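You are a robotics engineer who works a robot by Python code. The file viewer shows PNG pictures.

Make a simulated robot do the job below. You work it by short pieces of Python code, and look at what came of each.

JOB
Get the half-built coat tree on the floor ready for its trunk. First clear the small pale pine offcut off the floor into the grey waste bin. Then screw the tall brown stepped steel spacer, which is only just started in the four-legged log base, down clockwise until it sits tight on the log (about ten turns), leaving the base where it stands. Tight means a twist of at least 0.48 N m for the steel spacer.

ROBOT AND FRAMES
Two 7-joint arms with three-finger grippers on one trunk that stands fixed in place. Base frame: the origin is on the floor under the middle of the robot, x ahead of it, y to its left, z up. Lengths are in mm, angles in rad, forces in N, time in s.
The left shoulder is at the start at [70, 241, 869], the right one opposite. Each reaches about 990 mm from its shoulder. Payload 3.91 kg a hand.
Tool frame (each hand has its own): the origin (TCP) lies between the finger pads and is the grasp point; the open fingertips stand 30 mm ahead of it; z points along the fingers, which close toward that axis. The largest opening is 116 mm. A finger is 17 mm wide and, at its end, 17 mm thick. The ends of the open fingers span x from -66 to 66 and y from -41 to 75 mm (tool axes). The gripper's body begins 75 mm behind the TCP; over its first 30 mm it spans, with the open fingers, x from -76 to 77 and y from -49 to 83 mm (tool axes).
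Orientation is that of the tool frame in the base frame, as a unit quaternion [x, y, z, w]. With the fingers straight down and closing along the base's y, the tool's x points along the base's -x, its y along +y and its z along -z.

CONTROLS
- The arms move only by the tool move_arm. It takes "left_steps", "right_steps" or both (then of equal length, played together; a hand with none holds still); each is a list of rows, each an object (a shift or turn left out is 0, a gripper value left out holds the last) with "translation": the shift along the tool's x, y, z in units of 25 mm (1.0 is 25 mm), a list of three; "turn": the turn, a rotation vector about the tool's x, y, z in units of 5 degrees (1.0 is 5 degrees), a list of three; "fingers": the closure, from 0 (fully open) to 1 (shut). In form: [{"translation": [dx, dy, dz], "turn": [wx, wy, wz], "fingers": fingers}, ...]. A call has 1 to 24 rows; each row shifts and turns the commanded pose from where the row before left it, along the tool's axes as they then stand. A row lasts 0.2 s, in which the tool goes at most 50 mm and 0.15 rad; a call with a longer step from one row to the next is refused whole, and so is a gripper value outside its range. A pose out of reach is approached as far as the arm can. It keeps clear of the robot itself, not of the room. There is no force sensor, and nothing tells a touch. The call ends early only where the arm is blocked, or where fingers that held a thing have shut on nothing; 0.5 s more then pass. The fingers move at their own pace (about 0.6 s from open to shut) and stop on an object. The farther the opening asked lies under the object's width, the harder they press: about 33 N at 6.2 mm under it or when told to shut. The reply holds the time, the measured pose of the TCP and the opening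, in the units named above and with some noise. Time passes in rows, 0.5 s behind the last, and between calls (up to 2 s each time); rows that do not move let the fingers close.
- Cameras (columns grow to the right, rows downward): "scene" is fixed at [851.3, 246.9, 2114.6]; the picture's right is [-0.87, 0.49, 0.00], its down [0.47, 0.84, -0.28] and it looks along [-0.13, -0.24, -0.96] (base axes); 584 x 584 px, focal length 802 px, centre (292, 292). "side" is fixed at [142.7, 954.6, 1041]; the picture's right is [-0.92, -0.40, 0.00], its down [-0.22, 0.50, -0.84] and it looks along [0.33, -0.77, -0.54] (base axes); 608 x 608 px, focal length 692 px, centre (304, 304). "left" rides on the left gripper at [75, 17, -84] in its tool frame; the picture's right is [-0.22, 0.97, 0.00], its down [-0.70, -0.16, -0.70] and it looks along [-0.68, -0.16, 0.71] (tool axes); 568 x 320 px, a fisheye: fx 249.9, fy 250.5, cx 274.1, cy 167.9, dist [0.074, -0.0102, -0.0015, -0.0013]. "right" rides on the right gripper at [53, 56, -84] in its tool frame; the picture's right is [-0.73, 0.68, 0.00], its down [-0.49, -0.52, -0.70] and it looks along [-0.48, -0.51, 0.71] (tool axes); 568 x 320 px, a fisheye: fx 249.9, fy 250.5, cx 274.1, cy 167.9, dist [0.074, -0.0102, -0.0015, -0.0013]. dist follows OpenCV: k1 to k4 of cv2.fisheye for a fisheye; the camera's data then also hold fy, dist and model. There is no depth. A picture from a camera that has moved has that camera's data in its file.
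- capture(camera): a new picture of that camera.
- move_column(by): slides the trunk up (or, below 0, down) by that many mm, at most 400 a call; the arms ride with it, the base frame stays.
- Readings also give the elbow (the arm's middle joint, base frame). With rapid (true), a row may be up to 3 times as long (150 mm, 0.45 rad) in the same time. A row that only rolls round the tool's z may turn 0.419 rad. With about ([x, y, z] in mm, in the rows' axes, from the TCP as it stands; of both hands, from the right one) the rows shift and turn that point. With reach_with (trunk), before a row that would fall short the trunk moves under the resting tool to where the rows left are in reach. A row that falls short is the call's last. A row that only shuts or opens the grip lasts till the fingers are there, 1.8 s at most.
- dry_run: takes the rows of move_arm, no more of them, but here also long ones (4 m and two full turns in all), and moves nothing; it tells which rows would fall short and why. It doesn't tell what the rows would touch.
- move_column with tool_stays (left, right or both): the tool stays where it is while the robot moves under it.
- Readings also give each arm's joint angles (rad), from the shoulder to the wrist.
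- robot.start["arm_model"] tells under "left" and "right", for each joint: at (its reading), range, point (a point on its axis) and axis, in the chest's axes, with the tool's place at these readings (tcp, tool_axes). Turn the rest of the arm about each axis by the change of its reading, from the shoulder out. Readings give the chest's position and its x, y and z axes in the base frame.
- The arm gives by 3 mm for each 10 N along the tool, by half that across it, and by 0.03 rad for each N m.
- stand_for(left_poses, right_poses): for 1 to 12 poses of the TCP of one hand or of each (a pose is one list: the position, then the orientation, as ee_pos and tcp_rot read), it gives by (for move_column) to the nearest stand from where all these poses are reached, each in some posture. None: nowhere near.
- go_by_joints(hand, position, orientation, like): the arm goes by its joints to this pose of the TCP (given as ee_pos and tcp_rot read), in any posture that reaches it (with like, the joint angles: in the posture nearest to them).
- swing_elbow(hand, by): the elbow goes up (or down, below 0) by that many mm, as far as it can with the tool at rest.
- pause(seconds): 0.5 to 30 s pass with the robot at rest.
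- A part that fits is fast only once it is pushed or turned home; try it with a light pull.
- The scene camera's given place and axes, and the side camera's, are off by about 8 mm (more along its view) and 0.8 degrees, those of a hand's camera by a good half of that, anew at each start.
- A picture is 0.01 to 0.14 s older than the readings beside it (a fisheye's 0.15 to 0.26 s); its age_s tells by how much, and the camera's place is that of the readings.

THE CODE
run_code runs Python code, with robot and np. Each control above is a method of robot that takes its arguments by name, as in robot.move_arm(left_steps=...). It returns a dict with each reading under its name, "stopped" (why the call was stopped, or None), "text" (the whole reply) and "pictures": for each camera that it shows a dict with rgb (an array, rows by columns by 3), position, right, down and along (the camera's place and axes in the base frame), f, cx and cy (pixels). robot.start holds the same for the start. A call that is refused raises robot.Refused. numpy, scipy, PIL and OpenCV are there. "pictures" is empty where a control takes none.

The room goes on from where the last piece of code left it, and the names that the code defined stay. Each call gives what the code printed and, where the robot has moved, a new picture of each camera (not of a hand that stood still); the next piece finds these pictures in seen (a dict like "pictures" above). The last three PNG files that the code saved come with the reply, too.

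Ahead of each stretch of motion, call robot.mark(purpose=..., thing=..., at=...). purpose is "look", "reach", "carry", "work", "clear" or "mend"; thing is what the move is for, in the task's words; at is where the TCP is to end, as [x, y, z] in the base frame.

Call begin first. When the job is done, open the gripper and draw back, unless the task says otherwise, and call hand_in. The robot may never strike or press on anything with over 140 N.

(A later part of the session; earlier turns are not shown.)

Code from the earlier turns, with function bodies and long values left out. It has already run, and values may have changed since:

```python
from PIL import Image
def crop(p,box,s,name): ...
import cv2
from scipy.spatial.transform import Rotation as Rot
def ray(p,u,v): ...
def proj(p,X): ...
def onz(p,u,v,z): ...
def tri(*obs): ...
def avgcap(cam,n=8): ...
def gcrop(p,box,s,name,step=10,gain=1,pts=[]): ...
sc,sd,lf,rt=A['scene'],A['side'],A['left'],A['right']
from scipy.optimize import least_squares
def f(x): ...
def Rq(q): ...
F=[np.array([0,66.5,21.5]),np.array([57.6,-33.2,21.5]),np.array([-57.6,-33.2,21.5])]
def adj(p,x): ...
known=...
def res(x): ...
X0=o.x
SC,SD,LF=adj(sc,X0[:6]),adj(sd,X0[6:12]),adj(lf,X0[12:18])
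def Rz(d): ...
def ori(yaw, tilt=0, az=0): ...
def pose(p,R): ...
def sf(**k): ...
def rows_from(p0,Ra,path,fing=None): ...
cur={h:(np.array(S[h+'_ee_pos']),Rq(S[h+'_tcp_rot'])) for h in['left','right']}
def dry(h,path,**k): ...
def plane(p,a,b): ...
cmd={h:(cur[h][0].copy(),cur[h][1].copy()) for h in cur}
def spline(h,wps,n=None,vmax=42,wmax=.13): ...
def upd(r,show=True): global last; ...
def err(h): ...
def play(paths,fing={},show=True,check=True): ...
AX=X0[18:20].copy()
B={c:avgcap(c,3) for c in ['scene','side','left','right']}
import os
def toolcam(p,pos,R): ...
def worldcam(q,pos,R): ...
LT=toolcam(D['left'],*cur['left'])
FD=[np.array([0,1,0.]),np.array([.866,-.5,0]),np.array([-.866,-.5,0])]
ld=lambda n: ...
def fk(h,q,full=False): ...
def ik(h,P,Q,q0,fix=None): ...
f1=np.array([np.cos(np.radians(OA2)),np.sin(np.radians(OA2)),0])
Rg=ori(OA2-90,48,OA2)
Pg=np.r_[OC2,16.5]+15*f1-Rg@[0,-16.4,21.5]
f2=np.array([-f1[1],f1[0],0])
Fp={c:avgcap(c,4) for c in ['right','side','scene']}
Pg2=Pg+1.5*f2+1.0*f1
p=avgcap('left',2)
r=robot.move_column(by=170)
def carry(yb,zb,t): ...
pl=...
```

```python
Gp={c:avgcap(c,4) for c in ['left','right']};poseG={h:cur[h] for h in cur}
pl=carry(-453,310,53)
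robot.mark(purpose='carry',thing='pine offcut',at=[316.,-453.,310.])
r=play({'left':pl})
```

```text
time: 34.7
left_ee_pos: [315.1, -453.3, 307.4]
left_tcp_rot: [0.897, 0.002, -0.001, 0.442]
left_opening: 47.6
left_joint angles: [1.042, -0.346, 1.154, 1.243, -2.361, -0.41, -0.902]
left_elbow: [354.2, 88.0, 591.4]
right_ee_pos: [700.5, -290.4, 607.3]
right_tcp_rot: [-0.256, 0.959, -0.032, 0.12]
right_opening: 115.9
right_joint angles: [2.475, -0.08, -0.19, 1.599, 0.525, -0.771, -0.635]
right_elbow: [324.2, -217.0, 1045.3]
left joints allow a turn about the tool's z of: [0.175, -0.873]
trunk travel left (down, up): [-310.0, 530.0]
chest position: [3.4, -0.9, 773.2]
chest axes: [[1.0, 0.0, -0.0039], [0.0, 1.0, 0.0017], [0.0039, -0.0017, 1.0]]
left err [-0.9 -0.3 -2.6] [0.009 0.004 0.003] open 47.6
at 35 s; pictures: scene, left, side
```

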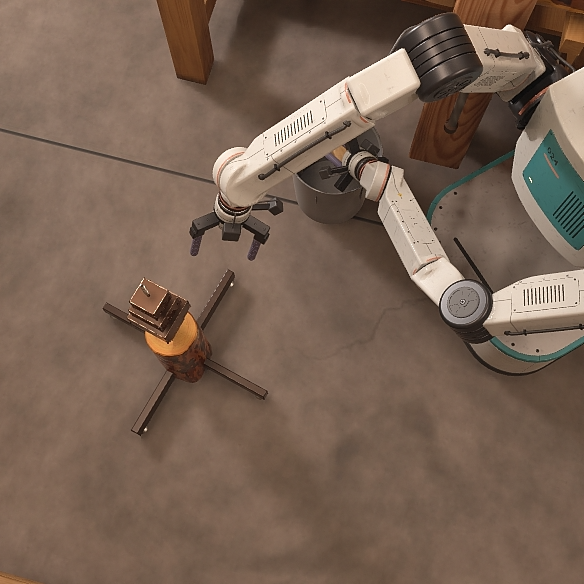

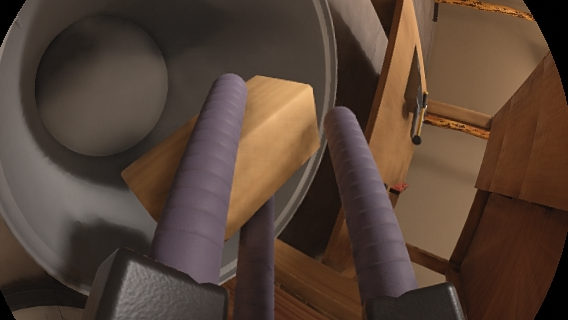

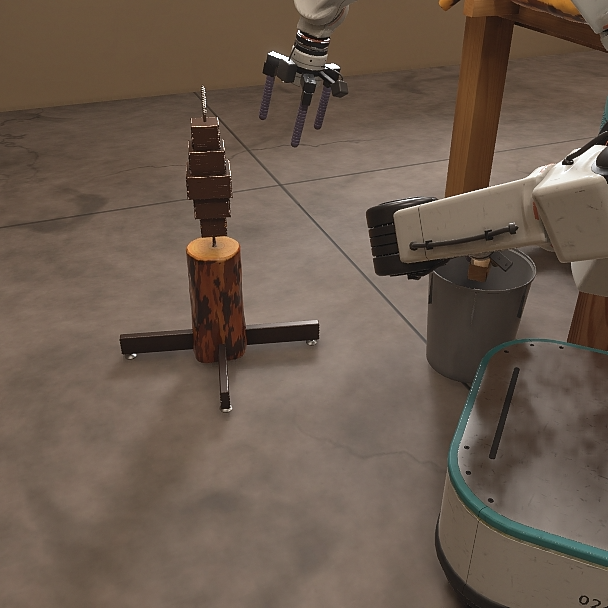

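```python
robot.mark(purpose='clear',thing='pine offcut',at=[680.,-40.,300.])
r=robot.move_arm(left_steps=[{'fingers':0.}]);upd(r,False);print(r['left_opening'])
for P_,az,t in[([680,-40,300],-20,70),([680,-40,300],-10,75),([700,-50,290],-15,75),([700,-50,290],-15,65)]:
    Rr=ori(az-90,t,az);c=worldcam(LT,np.array(P_),Rr)
    pl=spline('left',[([332,-385,368],ori(-178,53,-88)),([450,-210,375],ori(-155,58,-65)),(P_,Rr)],vmax=46)
    print(P_,az,t,c['position'],[proj(c,np.r_[AX,z]).round() for z in(50,290,320,580)],len(pl),robot.dry_run(left_steps=rows_from(*cmd['left'],pl))['text'][:100])
```

```text
116.2
[680, -40, 300] -20 70 [636.545  55.673 345.416] [array([219., 105.]), array([344., 103.]), array([363., 103.]), array([523., 117.])] 16 left hand would fall short: row 14, 15 (row 14: joint 3, 5 at its end (1 is at the shoulder); short 
[680, -40, 300] -10 75 [616.969  47.312 338.832] [array([206., 139.]), array([330., 136.]), array([349., 136.]), array([503., 140.])] 17 left hand would fall short: row 13, 14, 15, 16 (row 13: joint 3, 5 at its end (1 is at the shoulder)
[700, -50, 290] -15 75 [644.819  42.474 328.832] [array([204., 130.]), array([335., 126.]), array([355., 125.]), array([515., 130.])] 17 left hand would fall short: row 14, 15, 16 (row 14: joint 3, 5 at its end (1 is at the shoulder); sh
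[700, -50, 290] -15 65 [652.466  40.425 341.654] [array([232., 117.]), array([362., 127.]), array([382., 129.]), array([549., 155.])] 17 left hand would fall short: row 14, 15, 16 (row 14: joint 3, 5 at its end (1 is at the shoulder); sh
at 36 s; pictures: scene, left, side
```

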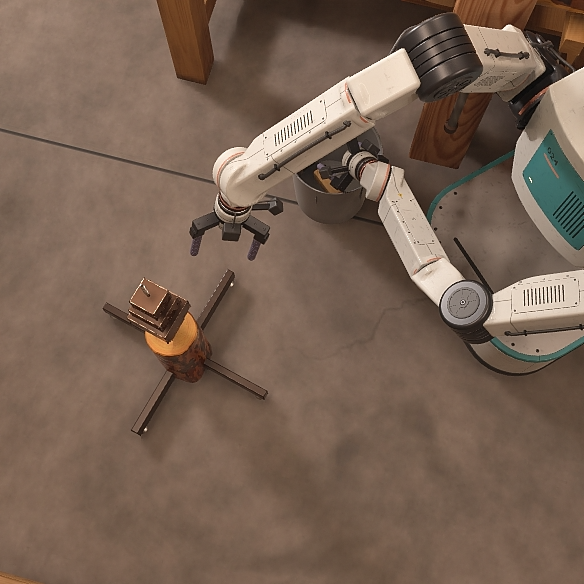

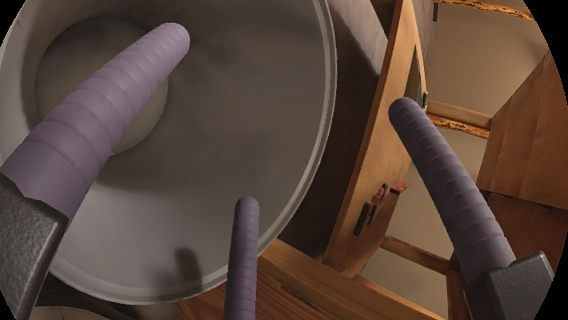

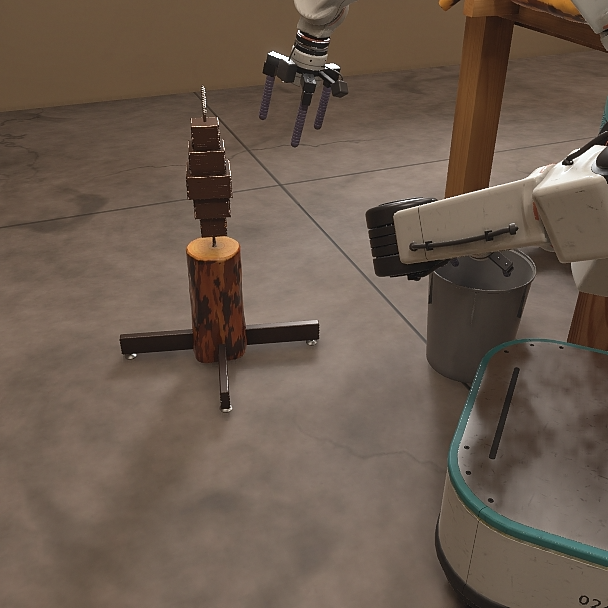

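```python
for P_,az,t,roll in[([700,-120,330],-38,52,10),([690,-110,330],-35,52,-20),([700,-90,320],-30,52,-45),([720,-70,310],-28,52,-60)]:
    Rr=ori(az+roll,t,az);c=worldcam(LT,np.array(P_),Rr)
    pl=spline('left',[([335,-395,375],ori(-172,53,-87)),([490,-250,385],ori(-62+(roll-90)/2,53,-62)),(P_,Rr)],vmax=44)
    print(P_,az,t,c['position'],[proj(c,np.r_[AX,z]).round() for z in(50,290,320,580)],len(pl),robot.dry_run(left_steps=rows_from(*cmd['left'],pl))['text'][:100])
gcrop(Fp['right'],(270,110,430,320),5,'a.png',gain=1.3)
gcrop(Gp['right'],(260,90,400,300),5,'b.png',gain=1.3)
gcrop(B['right'],(255,40,380,215),6,'c.png',gain=1.3)
```

```text
[700, -120, 330] -38 52 [612.704 -46.439 321.486] [array([273., -32.]), array([280., 118.]), array([281., 139.]), array([287., 302.])] 23 every row is in reach
[690, -110, 330] -35 52 [626.979 -14.444 331.273] [array([245., -16.]), array([314., 111.]), array([323., 130.]), array([387., 281.])] 19 every row is in reach
[700, -90, 320] -30 52 [653.268  12.556 340.067] [array([227.,  23.]), array([330., 118.]), array([345., 133.]), array([456., 261.])] 17 every row is in reach
[720, -70, 310] -28 52 [683.574  32.891 344.507] [array([227.,  56.]), array([343., 129.]), array([361., 141.]), array([497., 251.])] 17 every row is in reach
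at 36 s; pictures: scene, side, a.png, b.png, c.png
```

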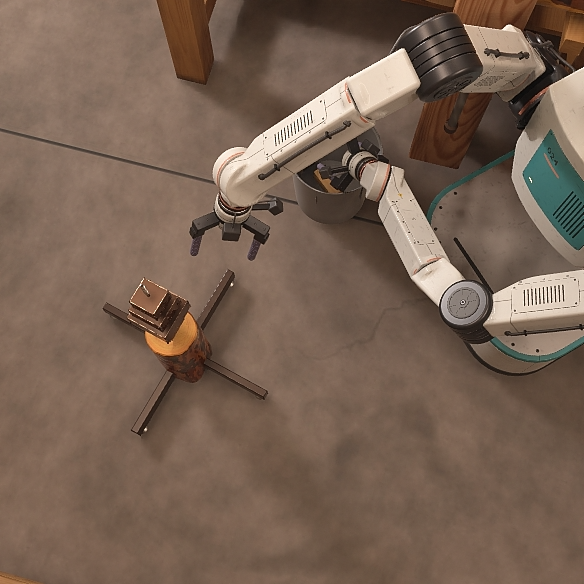

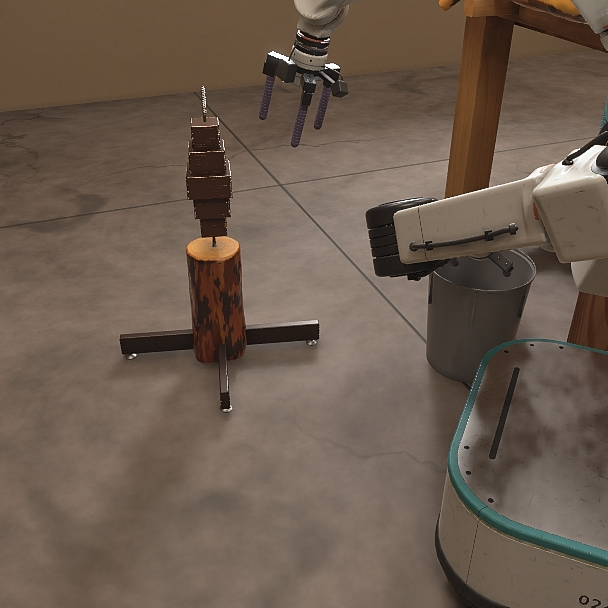

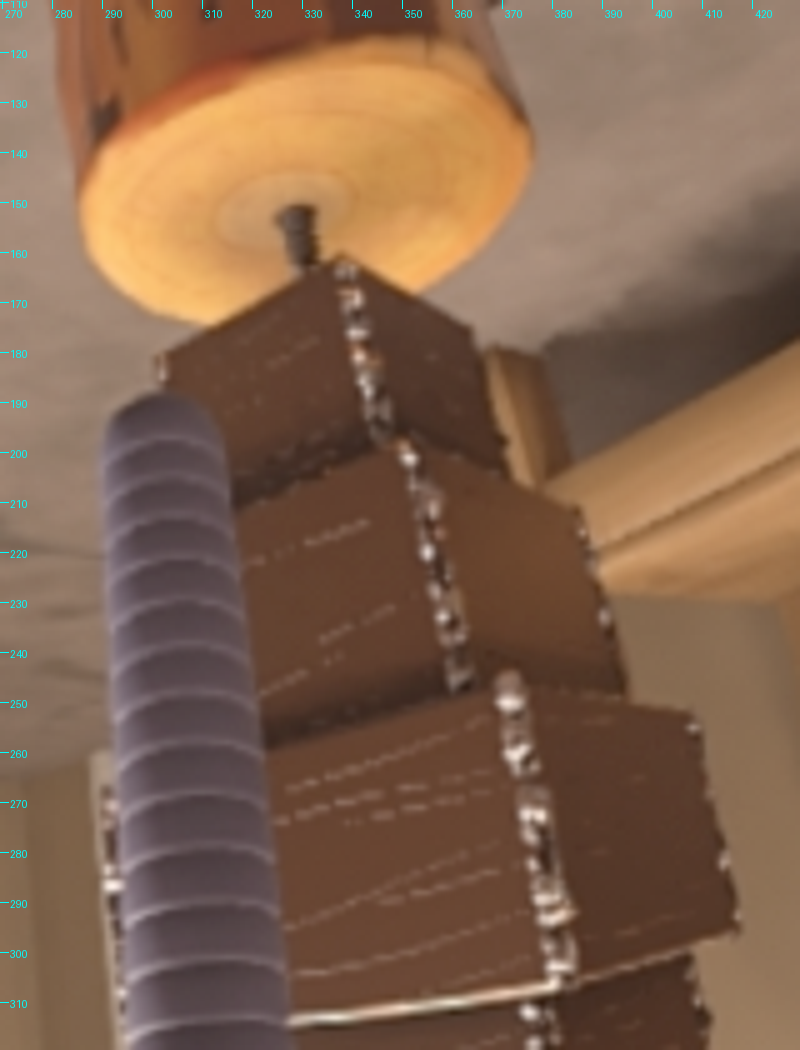

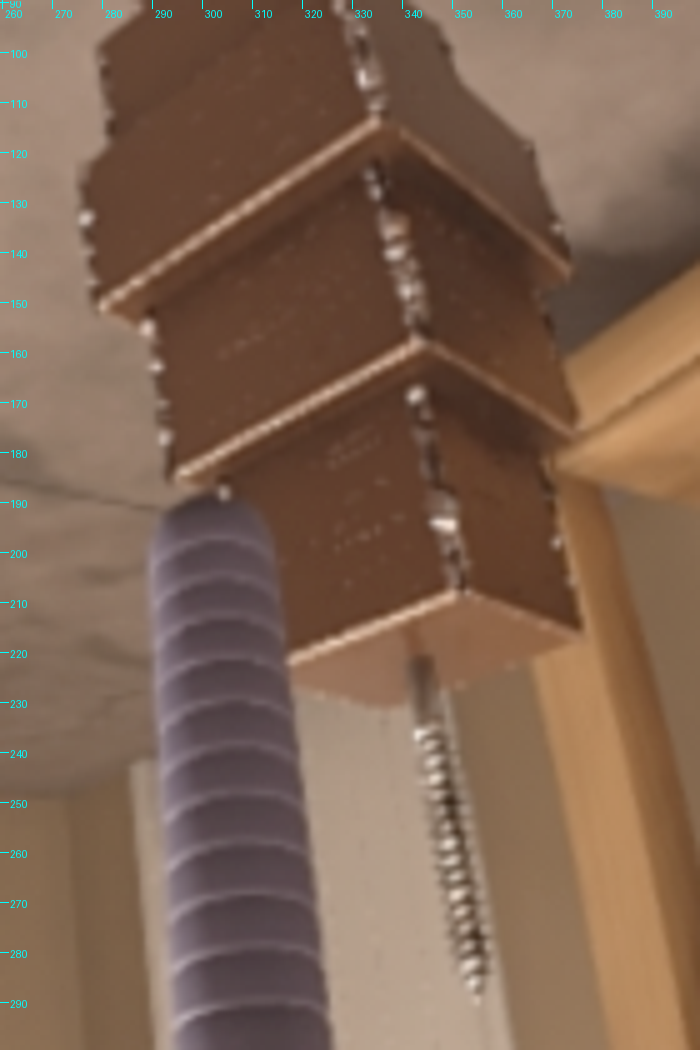

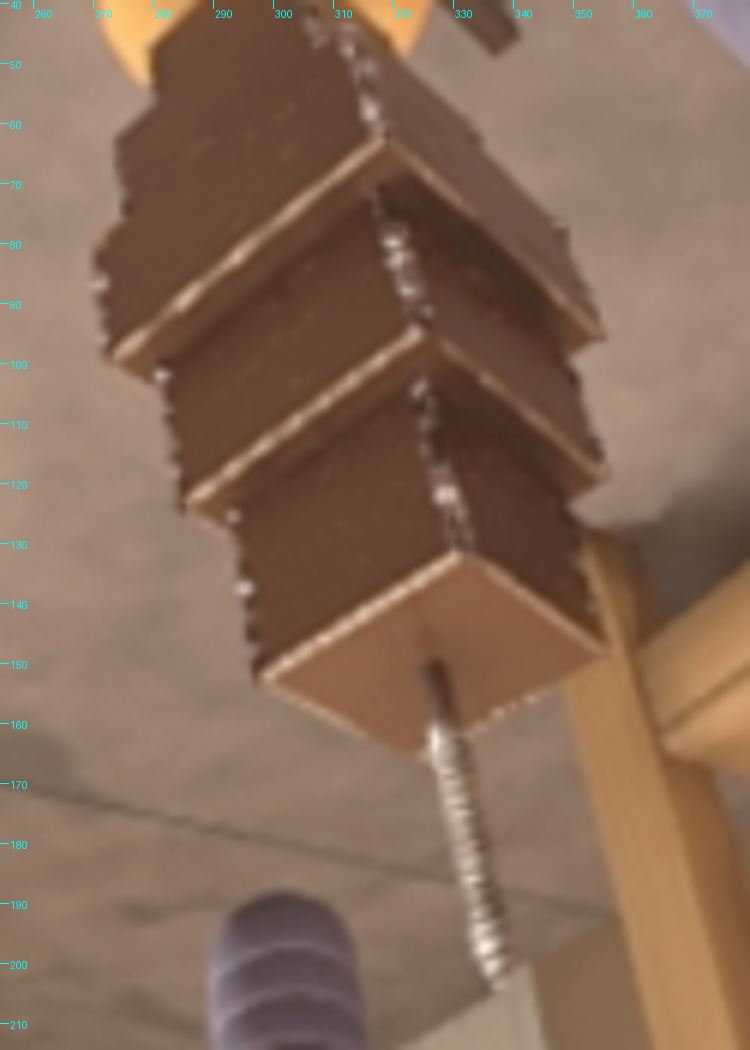

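```python
P_,az,t,roll=[700,-105,305],-35,52,-40
Rr=ori(az+roll,t,az)
pl=spline('left',[([335,-395,375],ori(-172,53,-87)),([490,-250,375],ori(-62+(roll-90)/2,53,-62)),(P_,Rr)],vmax=44)
robot.mark(purpose='clear',thing='pine offcut',at=[float(v) for v in P_])
r=play({'left':pl})
H={c:avgcap(c,4) for c in ['left','right','side','scene']};poseH={h:cur[h] for h in cur}
gcrop(H['left'],(280,80,480,300),5,'a.png',gain=1.3)
gcrop(H['right'],(0,0,568,320),2,'b.png',step=20,gain=1.2)
```

```text
time: 39.6
left_ee_pos: [699.3, -105.5, 305.0]
left_tcp_rot: [0.549, 0.713, 0.021, 0.436]
left_opening: 116.2
left_joint angles: [0.744, 0.264, 1.906, 1.361, -2.679, -0.768, 0.169]
left_elbow: [325.4, 306.1, 509.0]
right_ee_pos: [701.0, -291.0, 607.1]
right_tcp_rot: [-0.256, 0.959, -0.032, 0.12]
right_opening: 115.9
right_joint angles: [2.477, -0.079, -0.19, 1.6, 0.525, -0.771, -0.637]
right_elbow: [324.0, -219.4, 1043.8]
left joints allow a turn about the tool's z of: [4.189, -3.491]
trunk travel left (down, up): [-310.0, 530.0]
chest position: [3.1, -0.4, 772.7]
chest axes: [[1.0, 0.0, -0.0044], [0.0, 1.0, 0.0004], [0.0044, -0.0004, 1.0]]
left err [-0.7 -0.5  0. ] [ 0.006  0.001 -0.001] open 116.2
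at 40 s; pictures: scene, left, side, a.png, b.png
```

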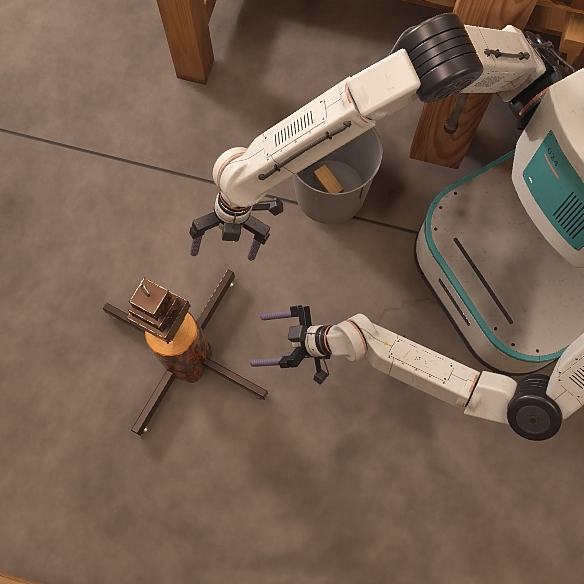

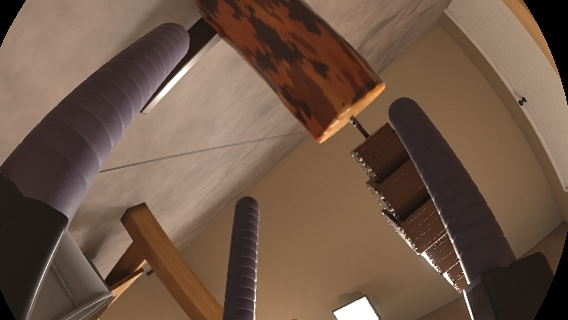

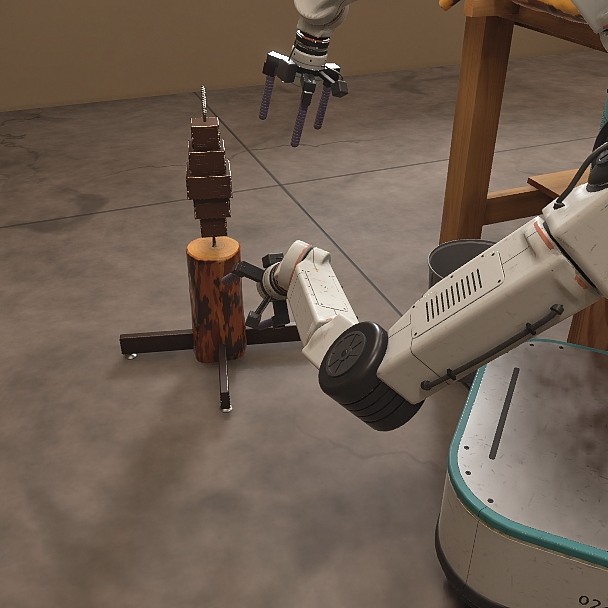

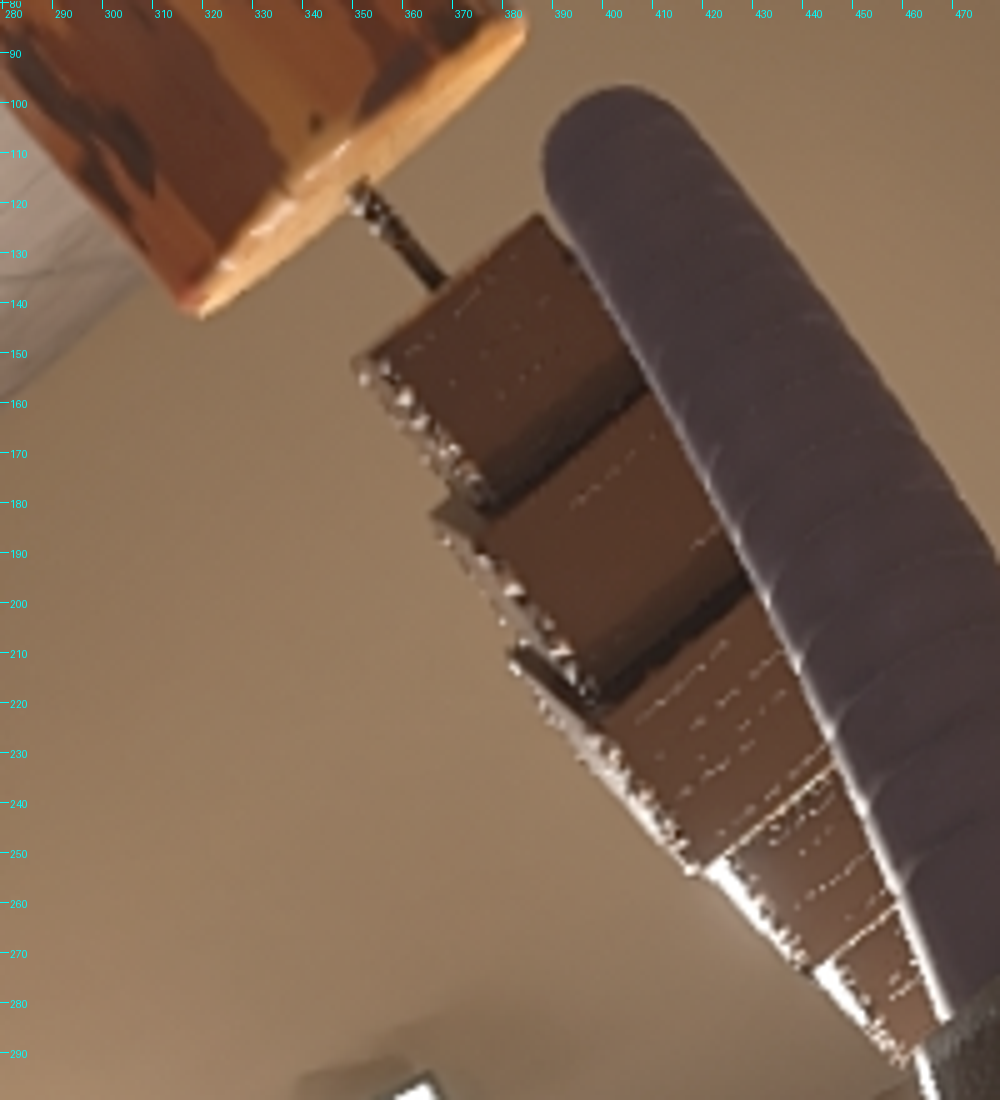

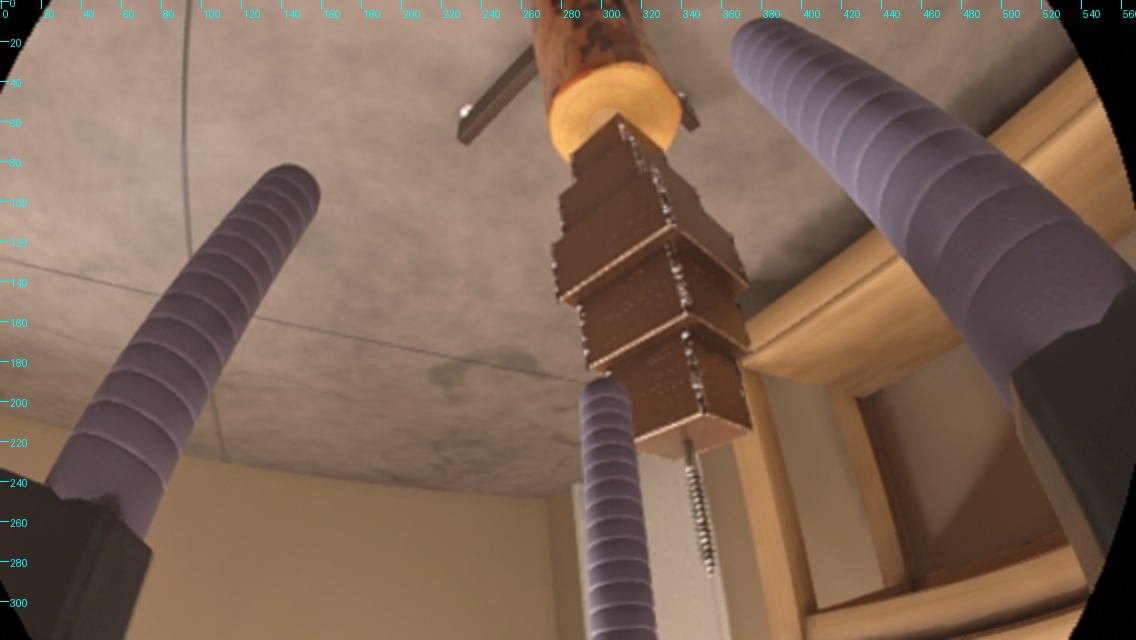

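```python
from scipy.ndimage import gaussian_filter,map_coordinates
def finger_edges(p,ok):
    a=gaussian_filter(p['rgb'].astype(float),(.7,.7,0));m=(a[...,2]-a[...,1])/(a.sum(2)/3+5)
    mask=(m>-.02).astype(np.uint8);mask=cv2.morphologyEx(mask,cv2.MORPH_OPEN,np.ones((5,5),np.uint8))
    cn,_=cv2.findContours(mask,cv2.RETR_EXTERNAL,cv2.CHAIN_APPROX_NONE);out=[]
    for c in cn:
        c=c[:,0].astype(float)
        if len(c)<150: continue
        for i in range(0,len(c),5):
            t=c[(i+4)%len(c)]-c[i-4];n=np.array([t[1],-t[0]])/np.linalg.norm(t)
            s=np.arange(-3,3.01,.1);P=c[i]+s[:,None]*n
            v=map_coordinates(a[...,0],[P[:,1],P[:,0]],order=3,mode='nearest');g=np.abs(np.gradient(v));j=g.argmax()
            if 2<j<len(s)-3 and g[j]>1.0 and ok(*P[j]): out.append(P[j])
    return np.array(out)
eR=finger_edges(rt,lambda u,v:(u<200 and v<100 and u>125) or (u<200 and v<220 and u>160-(v-100)*.6-8) or (270<u<340 and 180<v<312) or (360<u<500 and v>25+(u-365)*1.1 and v<180))
eR2=finger_edges(Fp['right'],lambda u,v:(u<200 and v<220) or (360<u<480 and 5<v<150))
eR=np.r_[eR,eR2]
eL=finger_edges(H['left'],lambda u,v:(20<u<200 and v<160) or (210<u<270 and 180<v<312) or (380<u<520 and v<240 and u>385+(v-110)*.7))
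gcrop(Fp['right'],(0,0,568,320),2,'a.png',step=20,pts=eR);gcrop(H['left'],(0,0,568,320),2,'b.png',step=20,pts=eL)
tp=[cur['right'][0]+cur['right'][1]@x for x in F]
im=[]
gcrop(H['side'],(250,85,340,160),8,'t1.png',gain=1.3,pts=[proj(SD,t) for t in tp]);gcrop(H['scene'],(180,215,270,270),8,'t2.png',gain=1.3,pts=[proj(SC,t) for t in tp])
Image.fromarray(np.vstack([np.array(Image.open('t1.png')),np.array(Image.open('t2.png'))])).save('c.png');os.remove('t1.png');os.remove('t2.png')
print([proj(SD,t) for t in tp],[proj(SC,t) for t in tp])
```

```text
[array([293.606, 141.917]), array([316.508, 124.392]), array([261.637, 114.603])] [array([250.1  , 256.265]), array([222.662, 209.95 ]), array([192.774, 251.699])]
at 40 s; pictures: a.png, b.png, c.png
```

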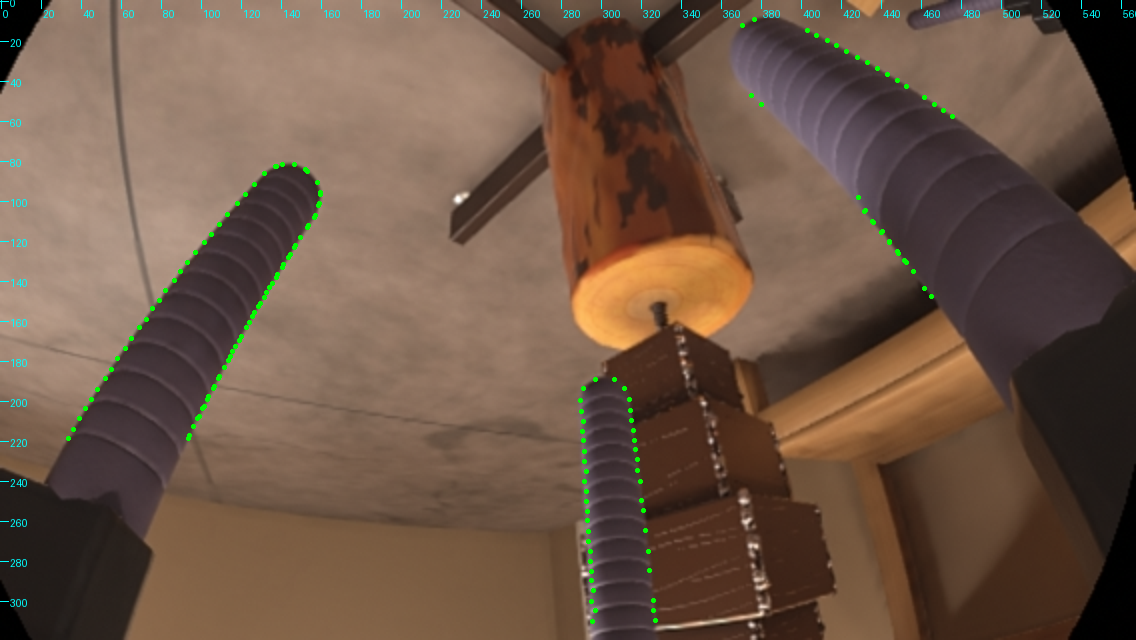

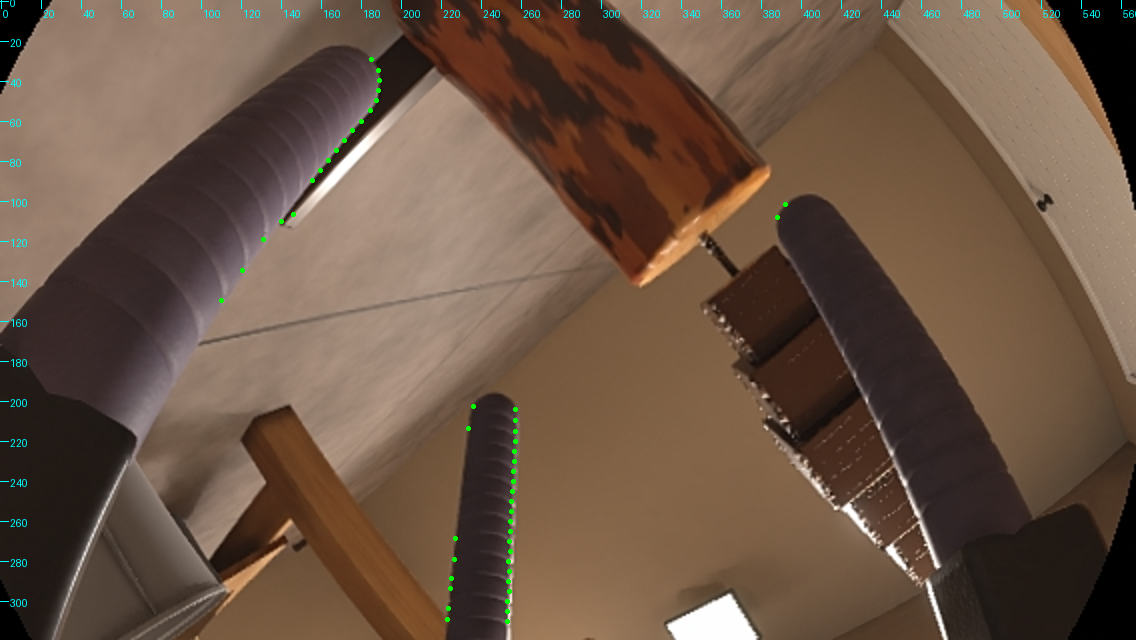

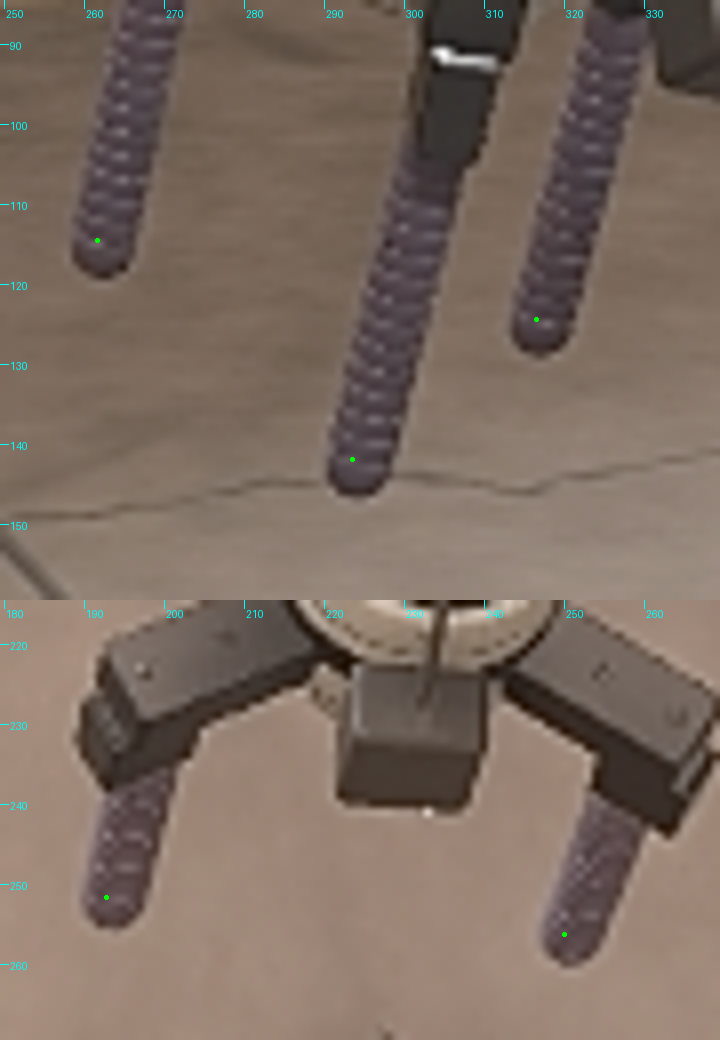

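```python
eL=np.r_[eL,finger_edges(B['left'],lambda u,v:(20<u<200 and v<160) or (210<u<270 and 180<v<312) or (380<u<520 and v<200))]
RT=toolcam(H['right'],*poseH['right']);LT=toolcam(H['left'],*poseH['left'])
def camshift(p,T,x):
    # x: mount correction in the tool frame
    Rw=np.array([p['right'],p['down'],p['along']]).T@np.array([T['right'],T['down'],T['along']])
    return adj(p,np.r_[Rw@x[:3],Rw@x[3:6]])
RT['position']=np.array([52.9,56.1,-84.]);LT['position']=np.array([75.,17.2,-84.])
dR=np.array([ray(RT,*q)[1] for q in eR]);dL=np.array([ray(LT,*q)[1] for q in eL])
def capres(T,dd,x,rf,zc):
    o=T['position']+x[:3];d=dd@Rot.from_rotvec(x[3:6]).as_matrix().T;out=[]
    for f_ in FD:
        a=f_*66.45-o;da=d@a;z=np.minimum((da*d[:,2]-a[2])/(1-d[:,2]**2),zc)
        w=a+z[:,None]*[0,0,1];out.append(np.linalg.norm(np.cross(w,d),axis=1))
    return np.min(out,0)-rf
def corner(ax,th,a,k,z):
    an=np.radians(th+45+90*k);return np.array([ax[0]+a*2**.5*np.cos(an),ax[1]+a*2**.5*np.sin(an),z])
OBS={'G':[('t',1,351.9,207.5),('t',0,376.1,216.7),('t',3,335.1,231.1),('s',1,343.9,157.5),('s',2,293.9,185.5),('s',0,375.5,176.7),('m',1,335.5,113.1),('m',2,278.7,151.1),('m',0,374.1,143.9),('c',0,343.5,221.5),('p',0,355.1,290)],
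'B':[('t',1,331.5,131),('t',2,297.2,152.7),('t',0,355.7,148.5),('t',3,324.2,166.2),('s',1,325.3,94),('s',2,285,123.7),('s',0,355.7,118.5),('m',1,318.5,62.3),('m',2,272.3,99.5),('m',0,355.3,95.5),('p',0,337.7,205)],
'F':[('l',0,328.9,151.5),('b',1,337.7,160.5),('b',2,300.5,181.5),('b',0,364.3,175.3),('m',1,381.5,307.1),('m',0,417.9,295.9)],
'HL':[('l',0,350.9,117.5),('b',0,387.5,122.1),('b',1,353.5,150.5),('b',2,349.9,151.9)],
'AL':[('l',0,165,183),('c',0,130,286.8),('t',1,123,279.7),('t',0,148,289.3),('t',2,114.7,284.5),('b',1,155.5,184.3),('b',0,173.7,194.5)],
'sc':[('t',2,143.5,277),('t',1,167.5,290),('t',0,153.2,314.5),('t',3,128.7,301.3),('m',1,187.3,301),('m',0,164.7,338.5),('m',3,126,317.5),('c',0,148,295.3),('p',0,141,284.5)],
'sd':[('t',0,190,126),('t',1,218,125),('m',0,185.7,176.8),('m',1,231,175.3),('c',0,204,121),('p',0,202,84.5),('l',0,213.6,246)]}
known2=known+[('side',tp[0],(294.4,142.4)),('side',tp[1],(317,125.1)),('side',tp[2],(262.3,115.4)),('scene',tp[0],(251,256.5)),('scene',tp[2],(193.5,251.7))]
def feat(g,n,k):
    ax=g[:2];th,a1,a2,a3,zt,h,ztip,zl=g[2:10]
    return {'t':lambda:corner(ax,th,a1,k,zt),'s':lambda:corner(ax,th,a2,k,zt-h),'m':lambda:corner(ax,th,a3,k,zt-2*h),'b':lambda:corner(ax,th,a1,k,g[10]),'c':lambda:np.r_[ax,zt],'p':lambda:np.r_[ax,ztip],'l':lambda:np.r_[ax,zl]}[n]()
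def cams(x):
    c={'sc':adj(sc,x[0:6]),'sd':adj(sd,x[6:12])}
    for i,(n,p,T,m) in enumerate([('G',Gp['right'],RT,x[12:18]),('B',B['right'],RT,x[12:18]),('F',Fp['right'],RT,x[12:18]),('HL',H['left'],LT,x[18:24]),('AL',lf,LT,x[18:24])]):
        c[n]=adj(camshift(p,T,m),x[37+6*i:43+6*i])
    return c
def res2(x):
    c=cams(x);g=x[24:35]
    r=list(x[0:3]/6)+list(x[3:6]/.009)+list(x[6:9]/6)+list(x[9:12]/.009)+list(x[12:15]/4)+list(x[15:18]/.007)+list(x[18:21]/4)+list(x[21:24]/.007)
    for i in range(5): r+=list(x[37+6*i:40+6*i]/.9)+list(x[40+6*i:43+6*i]/.0015)
    for n,X,q in known2: r+=list((proj(c['sc' if n=='scene' else 'sd'],X)-q)/.6)
    for n in OBS:
        for f_,k,u,v in OBS[n]: r+=list((proj(c[n],feat(g,f_,k))-(u,v))/.6)
    r+=list(capres(RT,dR,x[12:18],x[35],x[36])/.3)+list(capres(LT,dL,x[18:24],x[35],x[36])/.3)
    return np.array(r)
x0=np.r_[X0[:12],np.zeros(12),889,-263,32,28,36.5,45,582,53,657,290,320,8.5,21.5,np.zeros(30)]
o=least_squares(res2,x0,x_scale='jac',loss='soft_l1');X1=o.x;sg=np.sqrt(np.diag(np.linalg.inv(o.jac.T@o.jac)))
print(2*o.cost,len(o.fun));print(X1[:24].reshape(4,6));print(X1[24:37]);print(sg[24:37]);print(X1[37:].reshape(5,6))
CM=cams(X1);SC,SD=CM['sc'],CM['sd'];g0=X1[24:35].copy()
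```

```text
268.8402834660259 485
[[ 0.815  4.015 -3.304  0.002 -0.005 -0.016]
 [-1.679 -5.133 -3.175 -0.002 -0.001 -0.001]
 [-5.058 -5.411  0.336  0.003 -0.005 -0.007]
 [-0.423 -2.615  1.576 -0.001  0.    -0.01 ]]
[ 889.669 -261.298   31.231   27.911   36.562   46.53   583.668   50.882  660.092  293.756  331.297    8.245   20.342]
[0.681 0.607 0.261 0.22  0.373 0.299 1.118 0.274 1.294 1.577 1.249 0.025 1.336]
[[-0.814 -1.171 -0.474 -0.001  0.    -0.   ]
 [-0.334 -0.105 -0.212 -0.001  0.    -0.   ]
 [ 0.12   0.026 -0.415  0.001  0.    -0.   ]
 [ 0.76   1.241  0.443 -0.    -0.     0.001]
 [ 0.577  0.337  0.572  0.    -0.002  0.001]]
at 40 s; pictures: none, as the robot has not moved
```

```python
cmd['right']=(np.array([700.7,-290.4,607.2]),cur['right'][1].copy())
AX=np.array([890.1,-261.0]);ZT=584.0
Rs=ori(30,14,0);F2=FD[2]*66.45+[0,0,21.5]
def stir_pose(phi,ztop,rho=42.8,d=12):
    a=np.radians(phi);c=np.array([AX[0]+1.4+(rho+1.1)*np.cos(a),AX[1]+rho*np.sin(a),ztop-d])
    return c-Rs@F2,Rs
pr=spline('right',[stir_pose(210,ZT)],n=6)
print(robot.dry_run(right_steps=rows_from(*cmd['right'],[pr[-1]]+[stir_pose(210-20*i,ZT,rho=52) for i in range(19)]))['text'])
robot.mark(purpose='reach',thing='steel spacer',at=[float(v) for v in pr[-1][0]])
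r=play({'right':pr})
def wire(p,g,box,s,name,gain=1.3):
    gcrop(p,box,s,name,step=20,gain=gain,pts=[proj(p,feat(g,n,k)) for n in 'tsmb' for k in range(4)]+[proj(p,feat(g,n,0)) for n in 'cpl'])
def rcam(n=3): return camshift(avgcap('right',n),RT,X1[12:18])
p=rcam();wire(p,g0,(200,40,480,320),4,'a.png')
```

```text
every row is in reach
time: 41.4
left_ee_pos: [699.2, -105.7, 305.1]
left_tcp_rot: [0.549, 0.712, 0.021, 0.436]
left_opening: 116.2
left_joint angles: [0.742, 0.264, 1.906, 1.363, -2.679, -0.77, 0.171]
left_elbow: [325.4, 306.1, 509.0]
right_ee_pos: [784.2, -284.1, 575.8]
right_tcp_rot: [-0.261, 0.958, -0.03, 0.116]
right_opening: 115.9
right_joint angles: [2.232, -0.058, -0.19, 1.232, 0.525, -0.911, -0.52]
right_elbow: [383.1, -225.5, 978.6]
right joints allow a turn about the tool's z of: [3.665, -3.316]
trunk travel left (down, up): [-310.0, 530.0]
chest position: [3.3, -0.4, 772.7]
chest axes: [[1.0, 0.0, -0.0047], [0.0, 1.0, 0.0005], [0.0047, -0.0005, 1.0]]
right err [ 0.395 -1.701 -0.986] [0.001 0.004 0.009] open 115.9
at 41 s; pictures: scene, right, side, a.png
```

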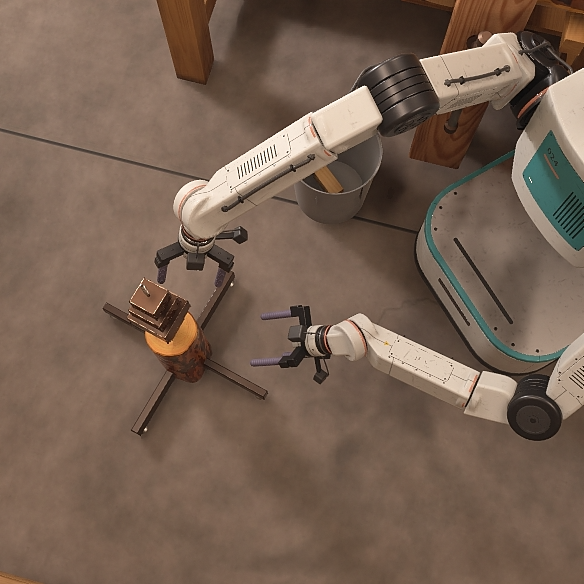

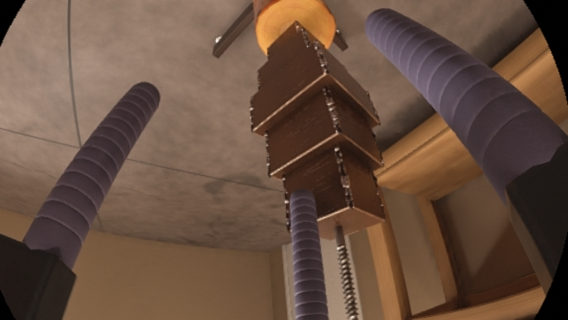

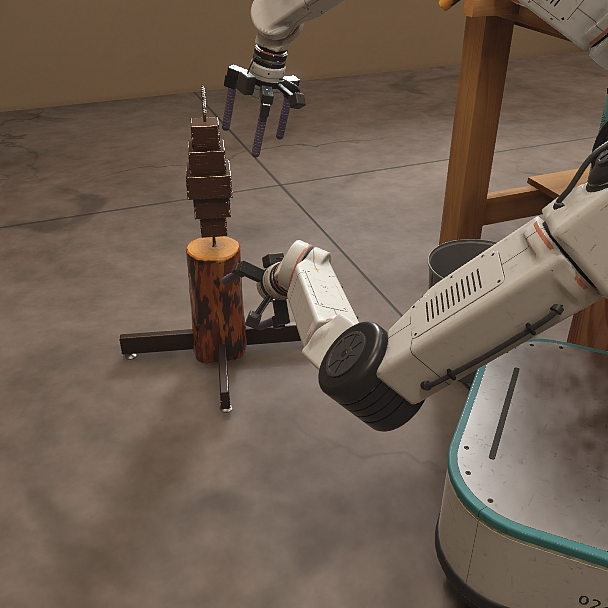

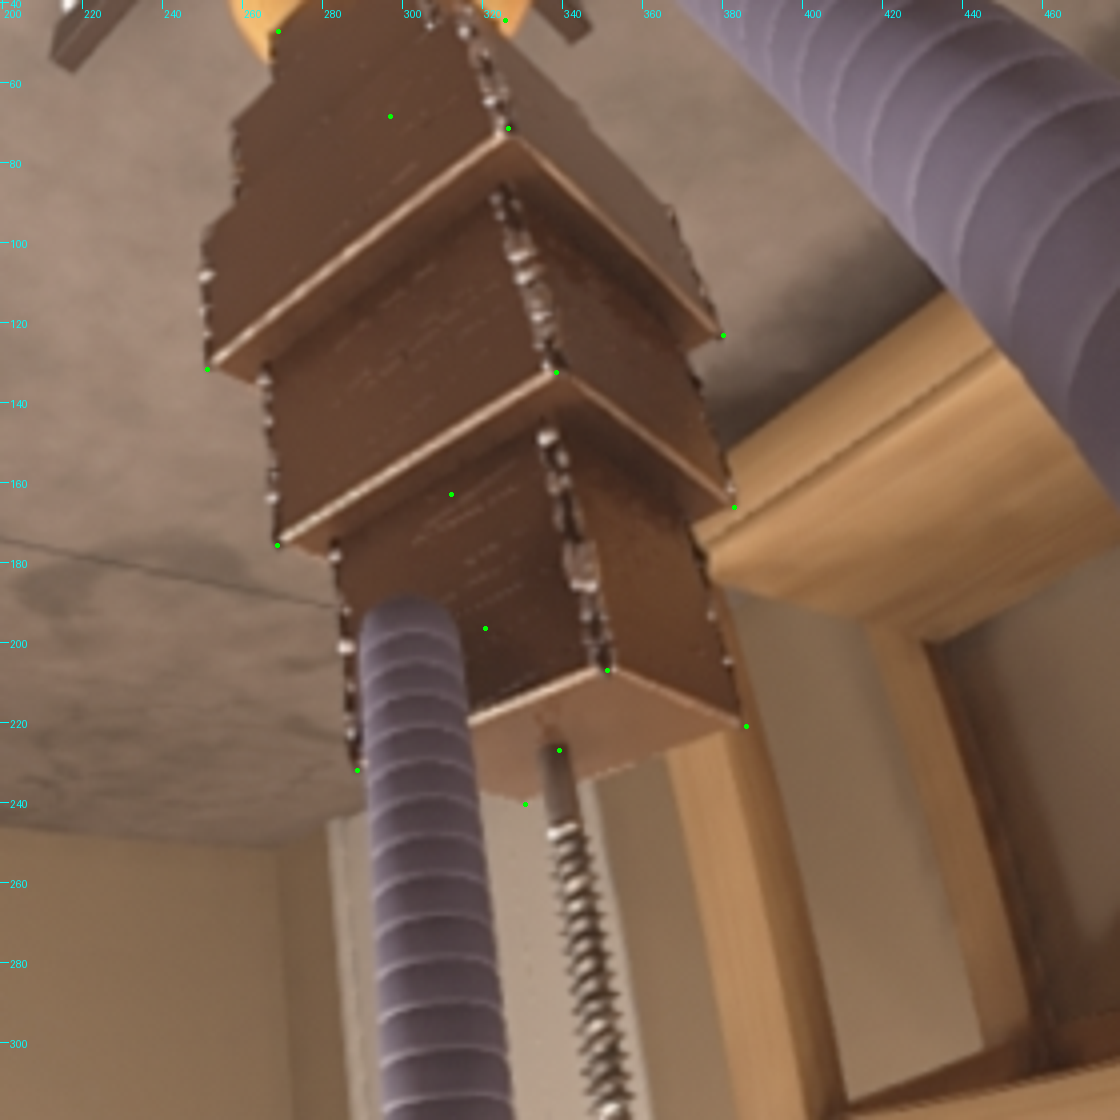

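```python
cmd['right']=(cmd['right'][0]+[0.2,-0.8,-0.5],cmd['right'][1])
phi=210.;PITCH=3.6;ZT=583.3
def ztop_at(ph): return ZT-PITCH*max(0,180-ph)/360
def stir(to,step=15,**k):
    global phi
    n=int(np.ceil((phi-to)/step-1e-6));ps=np.linspace(phi,to,n+1)[1:]
    path=[stir_pose(a,ztop_at(a),**k) for a in ps]
    robot.mark(purpose='work',thing='steel spacer',at=[float(v) for v in path[-1][0]])
    for i in range(0,n,24):
        r=play({'right':path[i:i+24]},show=False)
        if not r or r['stopped']: return r
        phi=ps[min(i+24,n)-1]
        c=cur['right'][0]+cur['right'][1]@F2;d=c[:2]-AX
        print('phi',phi,'finger rho %.1f az %.1f z %.1f'%(np.hypot(*d),np.degrees(np.arctan2(d[1],d[0])),c[2]),r['right_joint angles'],r['chest position'],r['time'])
    return r
r=stir(60)
g=g0.copy();g[2]-=120;g[[6,8,10]]-=1.2
p=rcam();wire(p,g,(150,20,450,320),3,'a.png')
def lcam(n=3): return adj(camshift(avgcap('left',n),LT,X1[18:24]),X1[55:61])
wire(lcam(),g,(290,80,430,200),7,'b.png')
```

```text
right err [-1.474  2.933  0.314] [-0.001  0.006  0.008] open 115.9
phi 60.0 finger rho 46.1 az 61.7 z 570.0 [2.047, -0.112, -0.173, 0.873, 0.541, -1.108, -0.305] [3.5, -0.1, 772.7] 43.9
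at 44 s; pictures: scene, right, side, a.png, b.png
```

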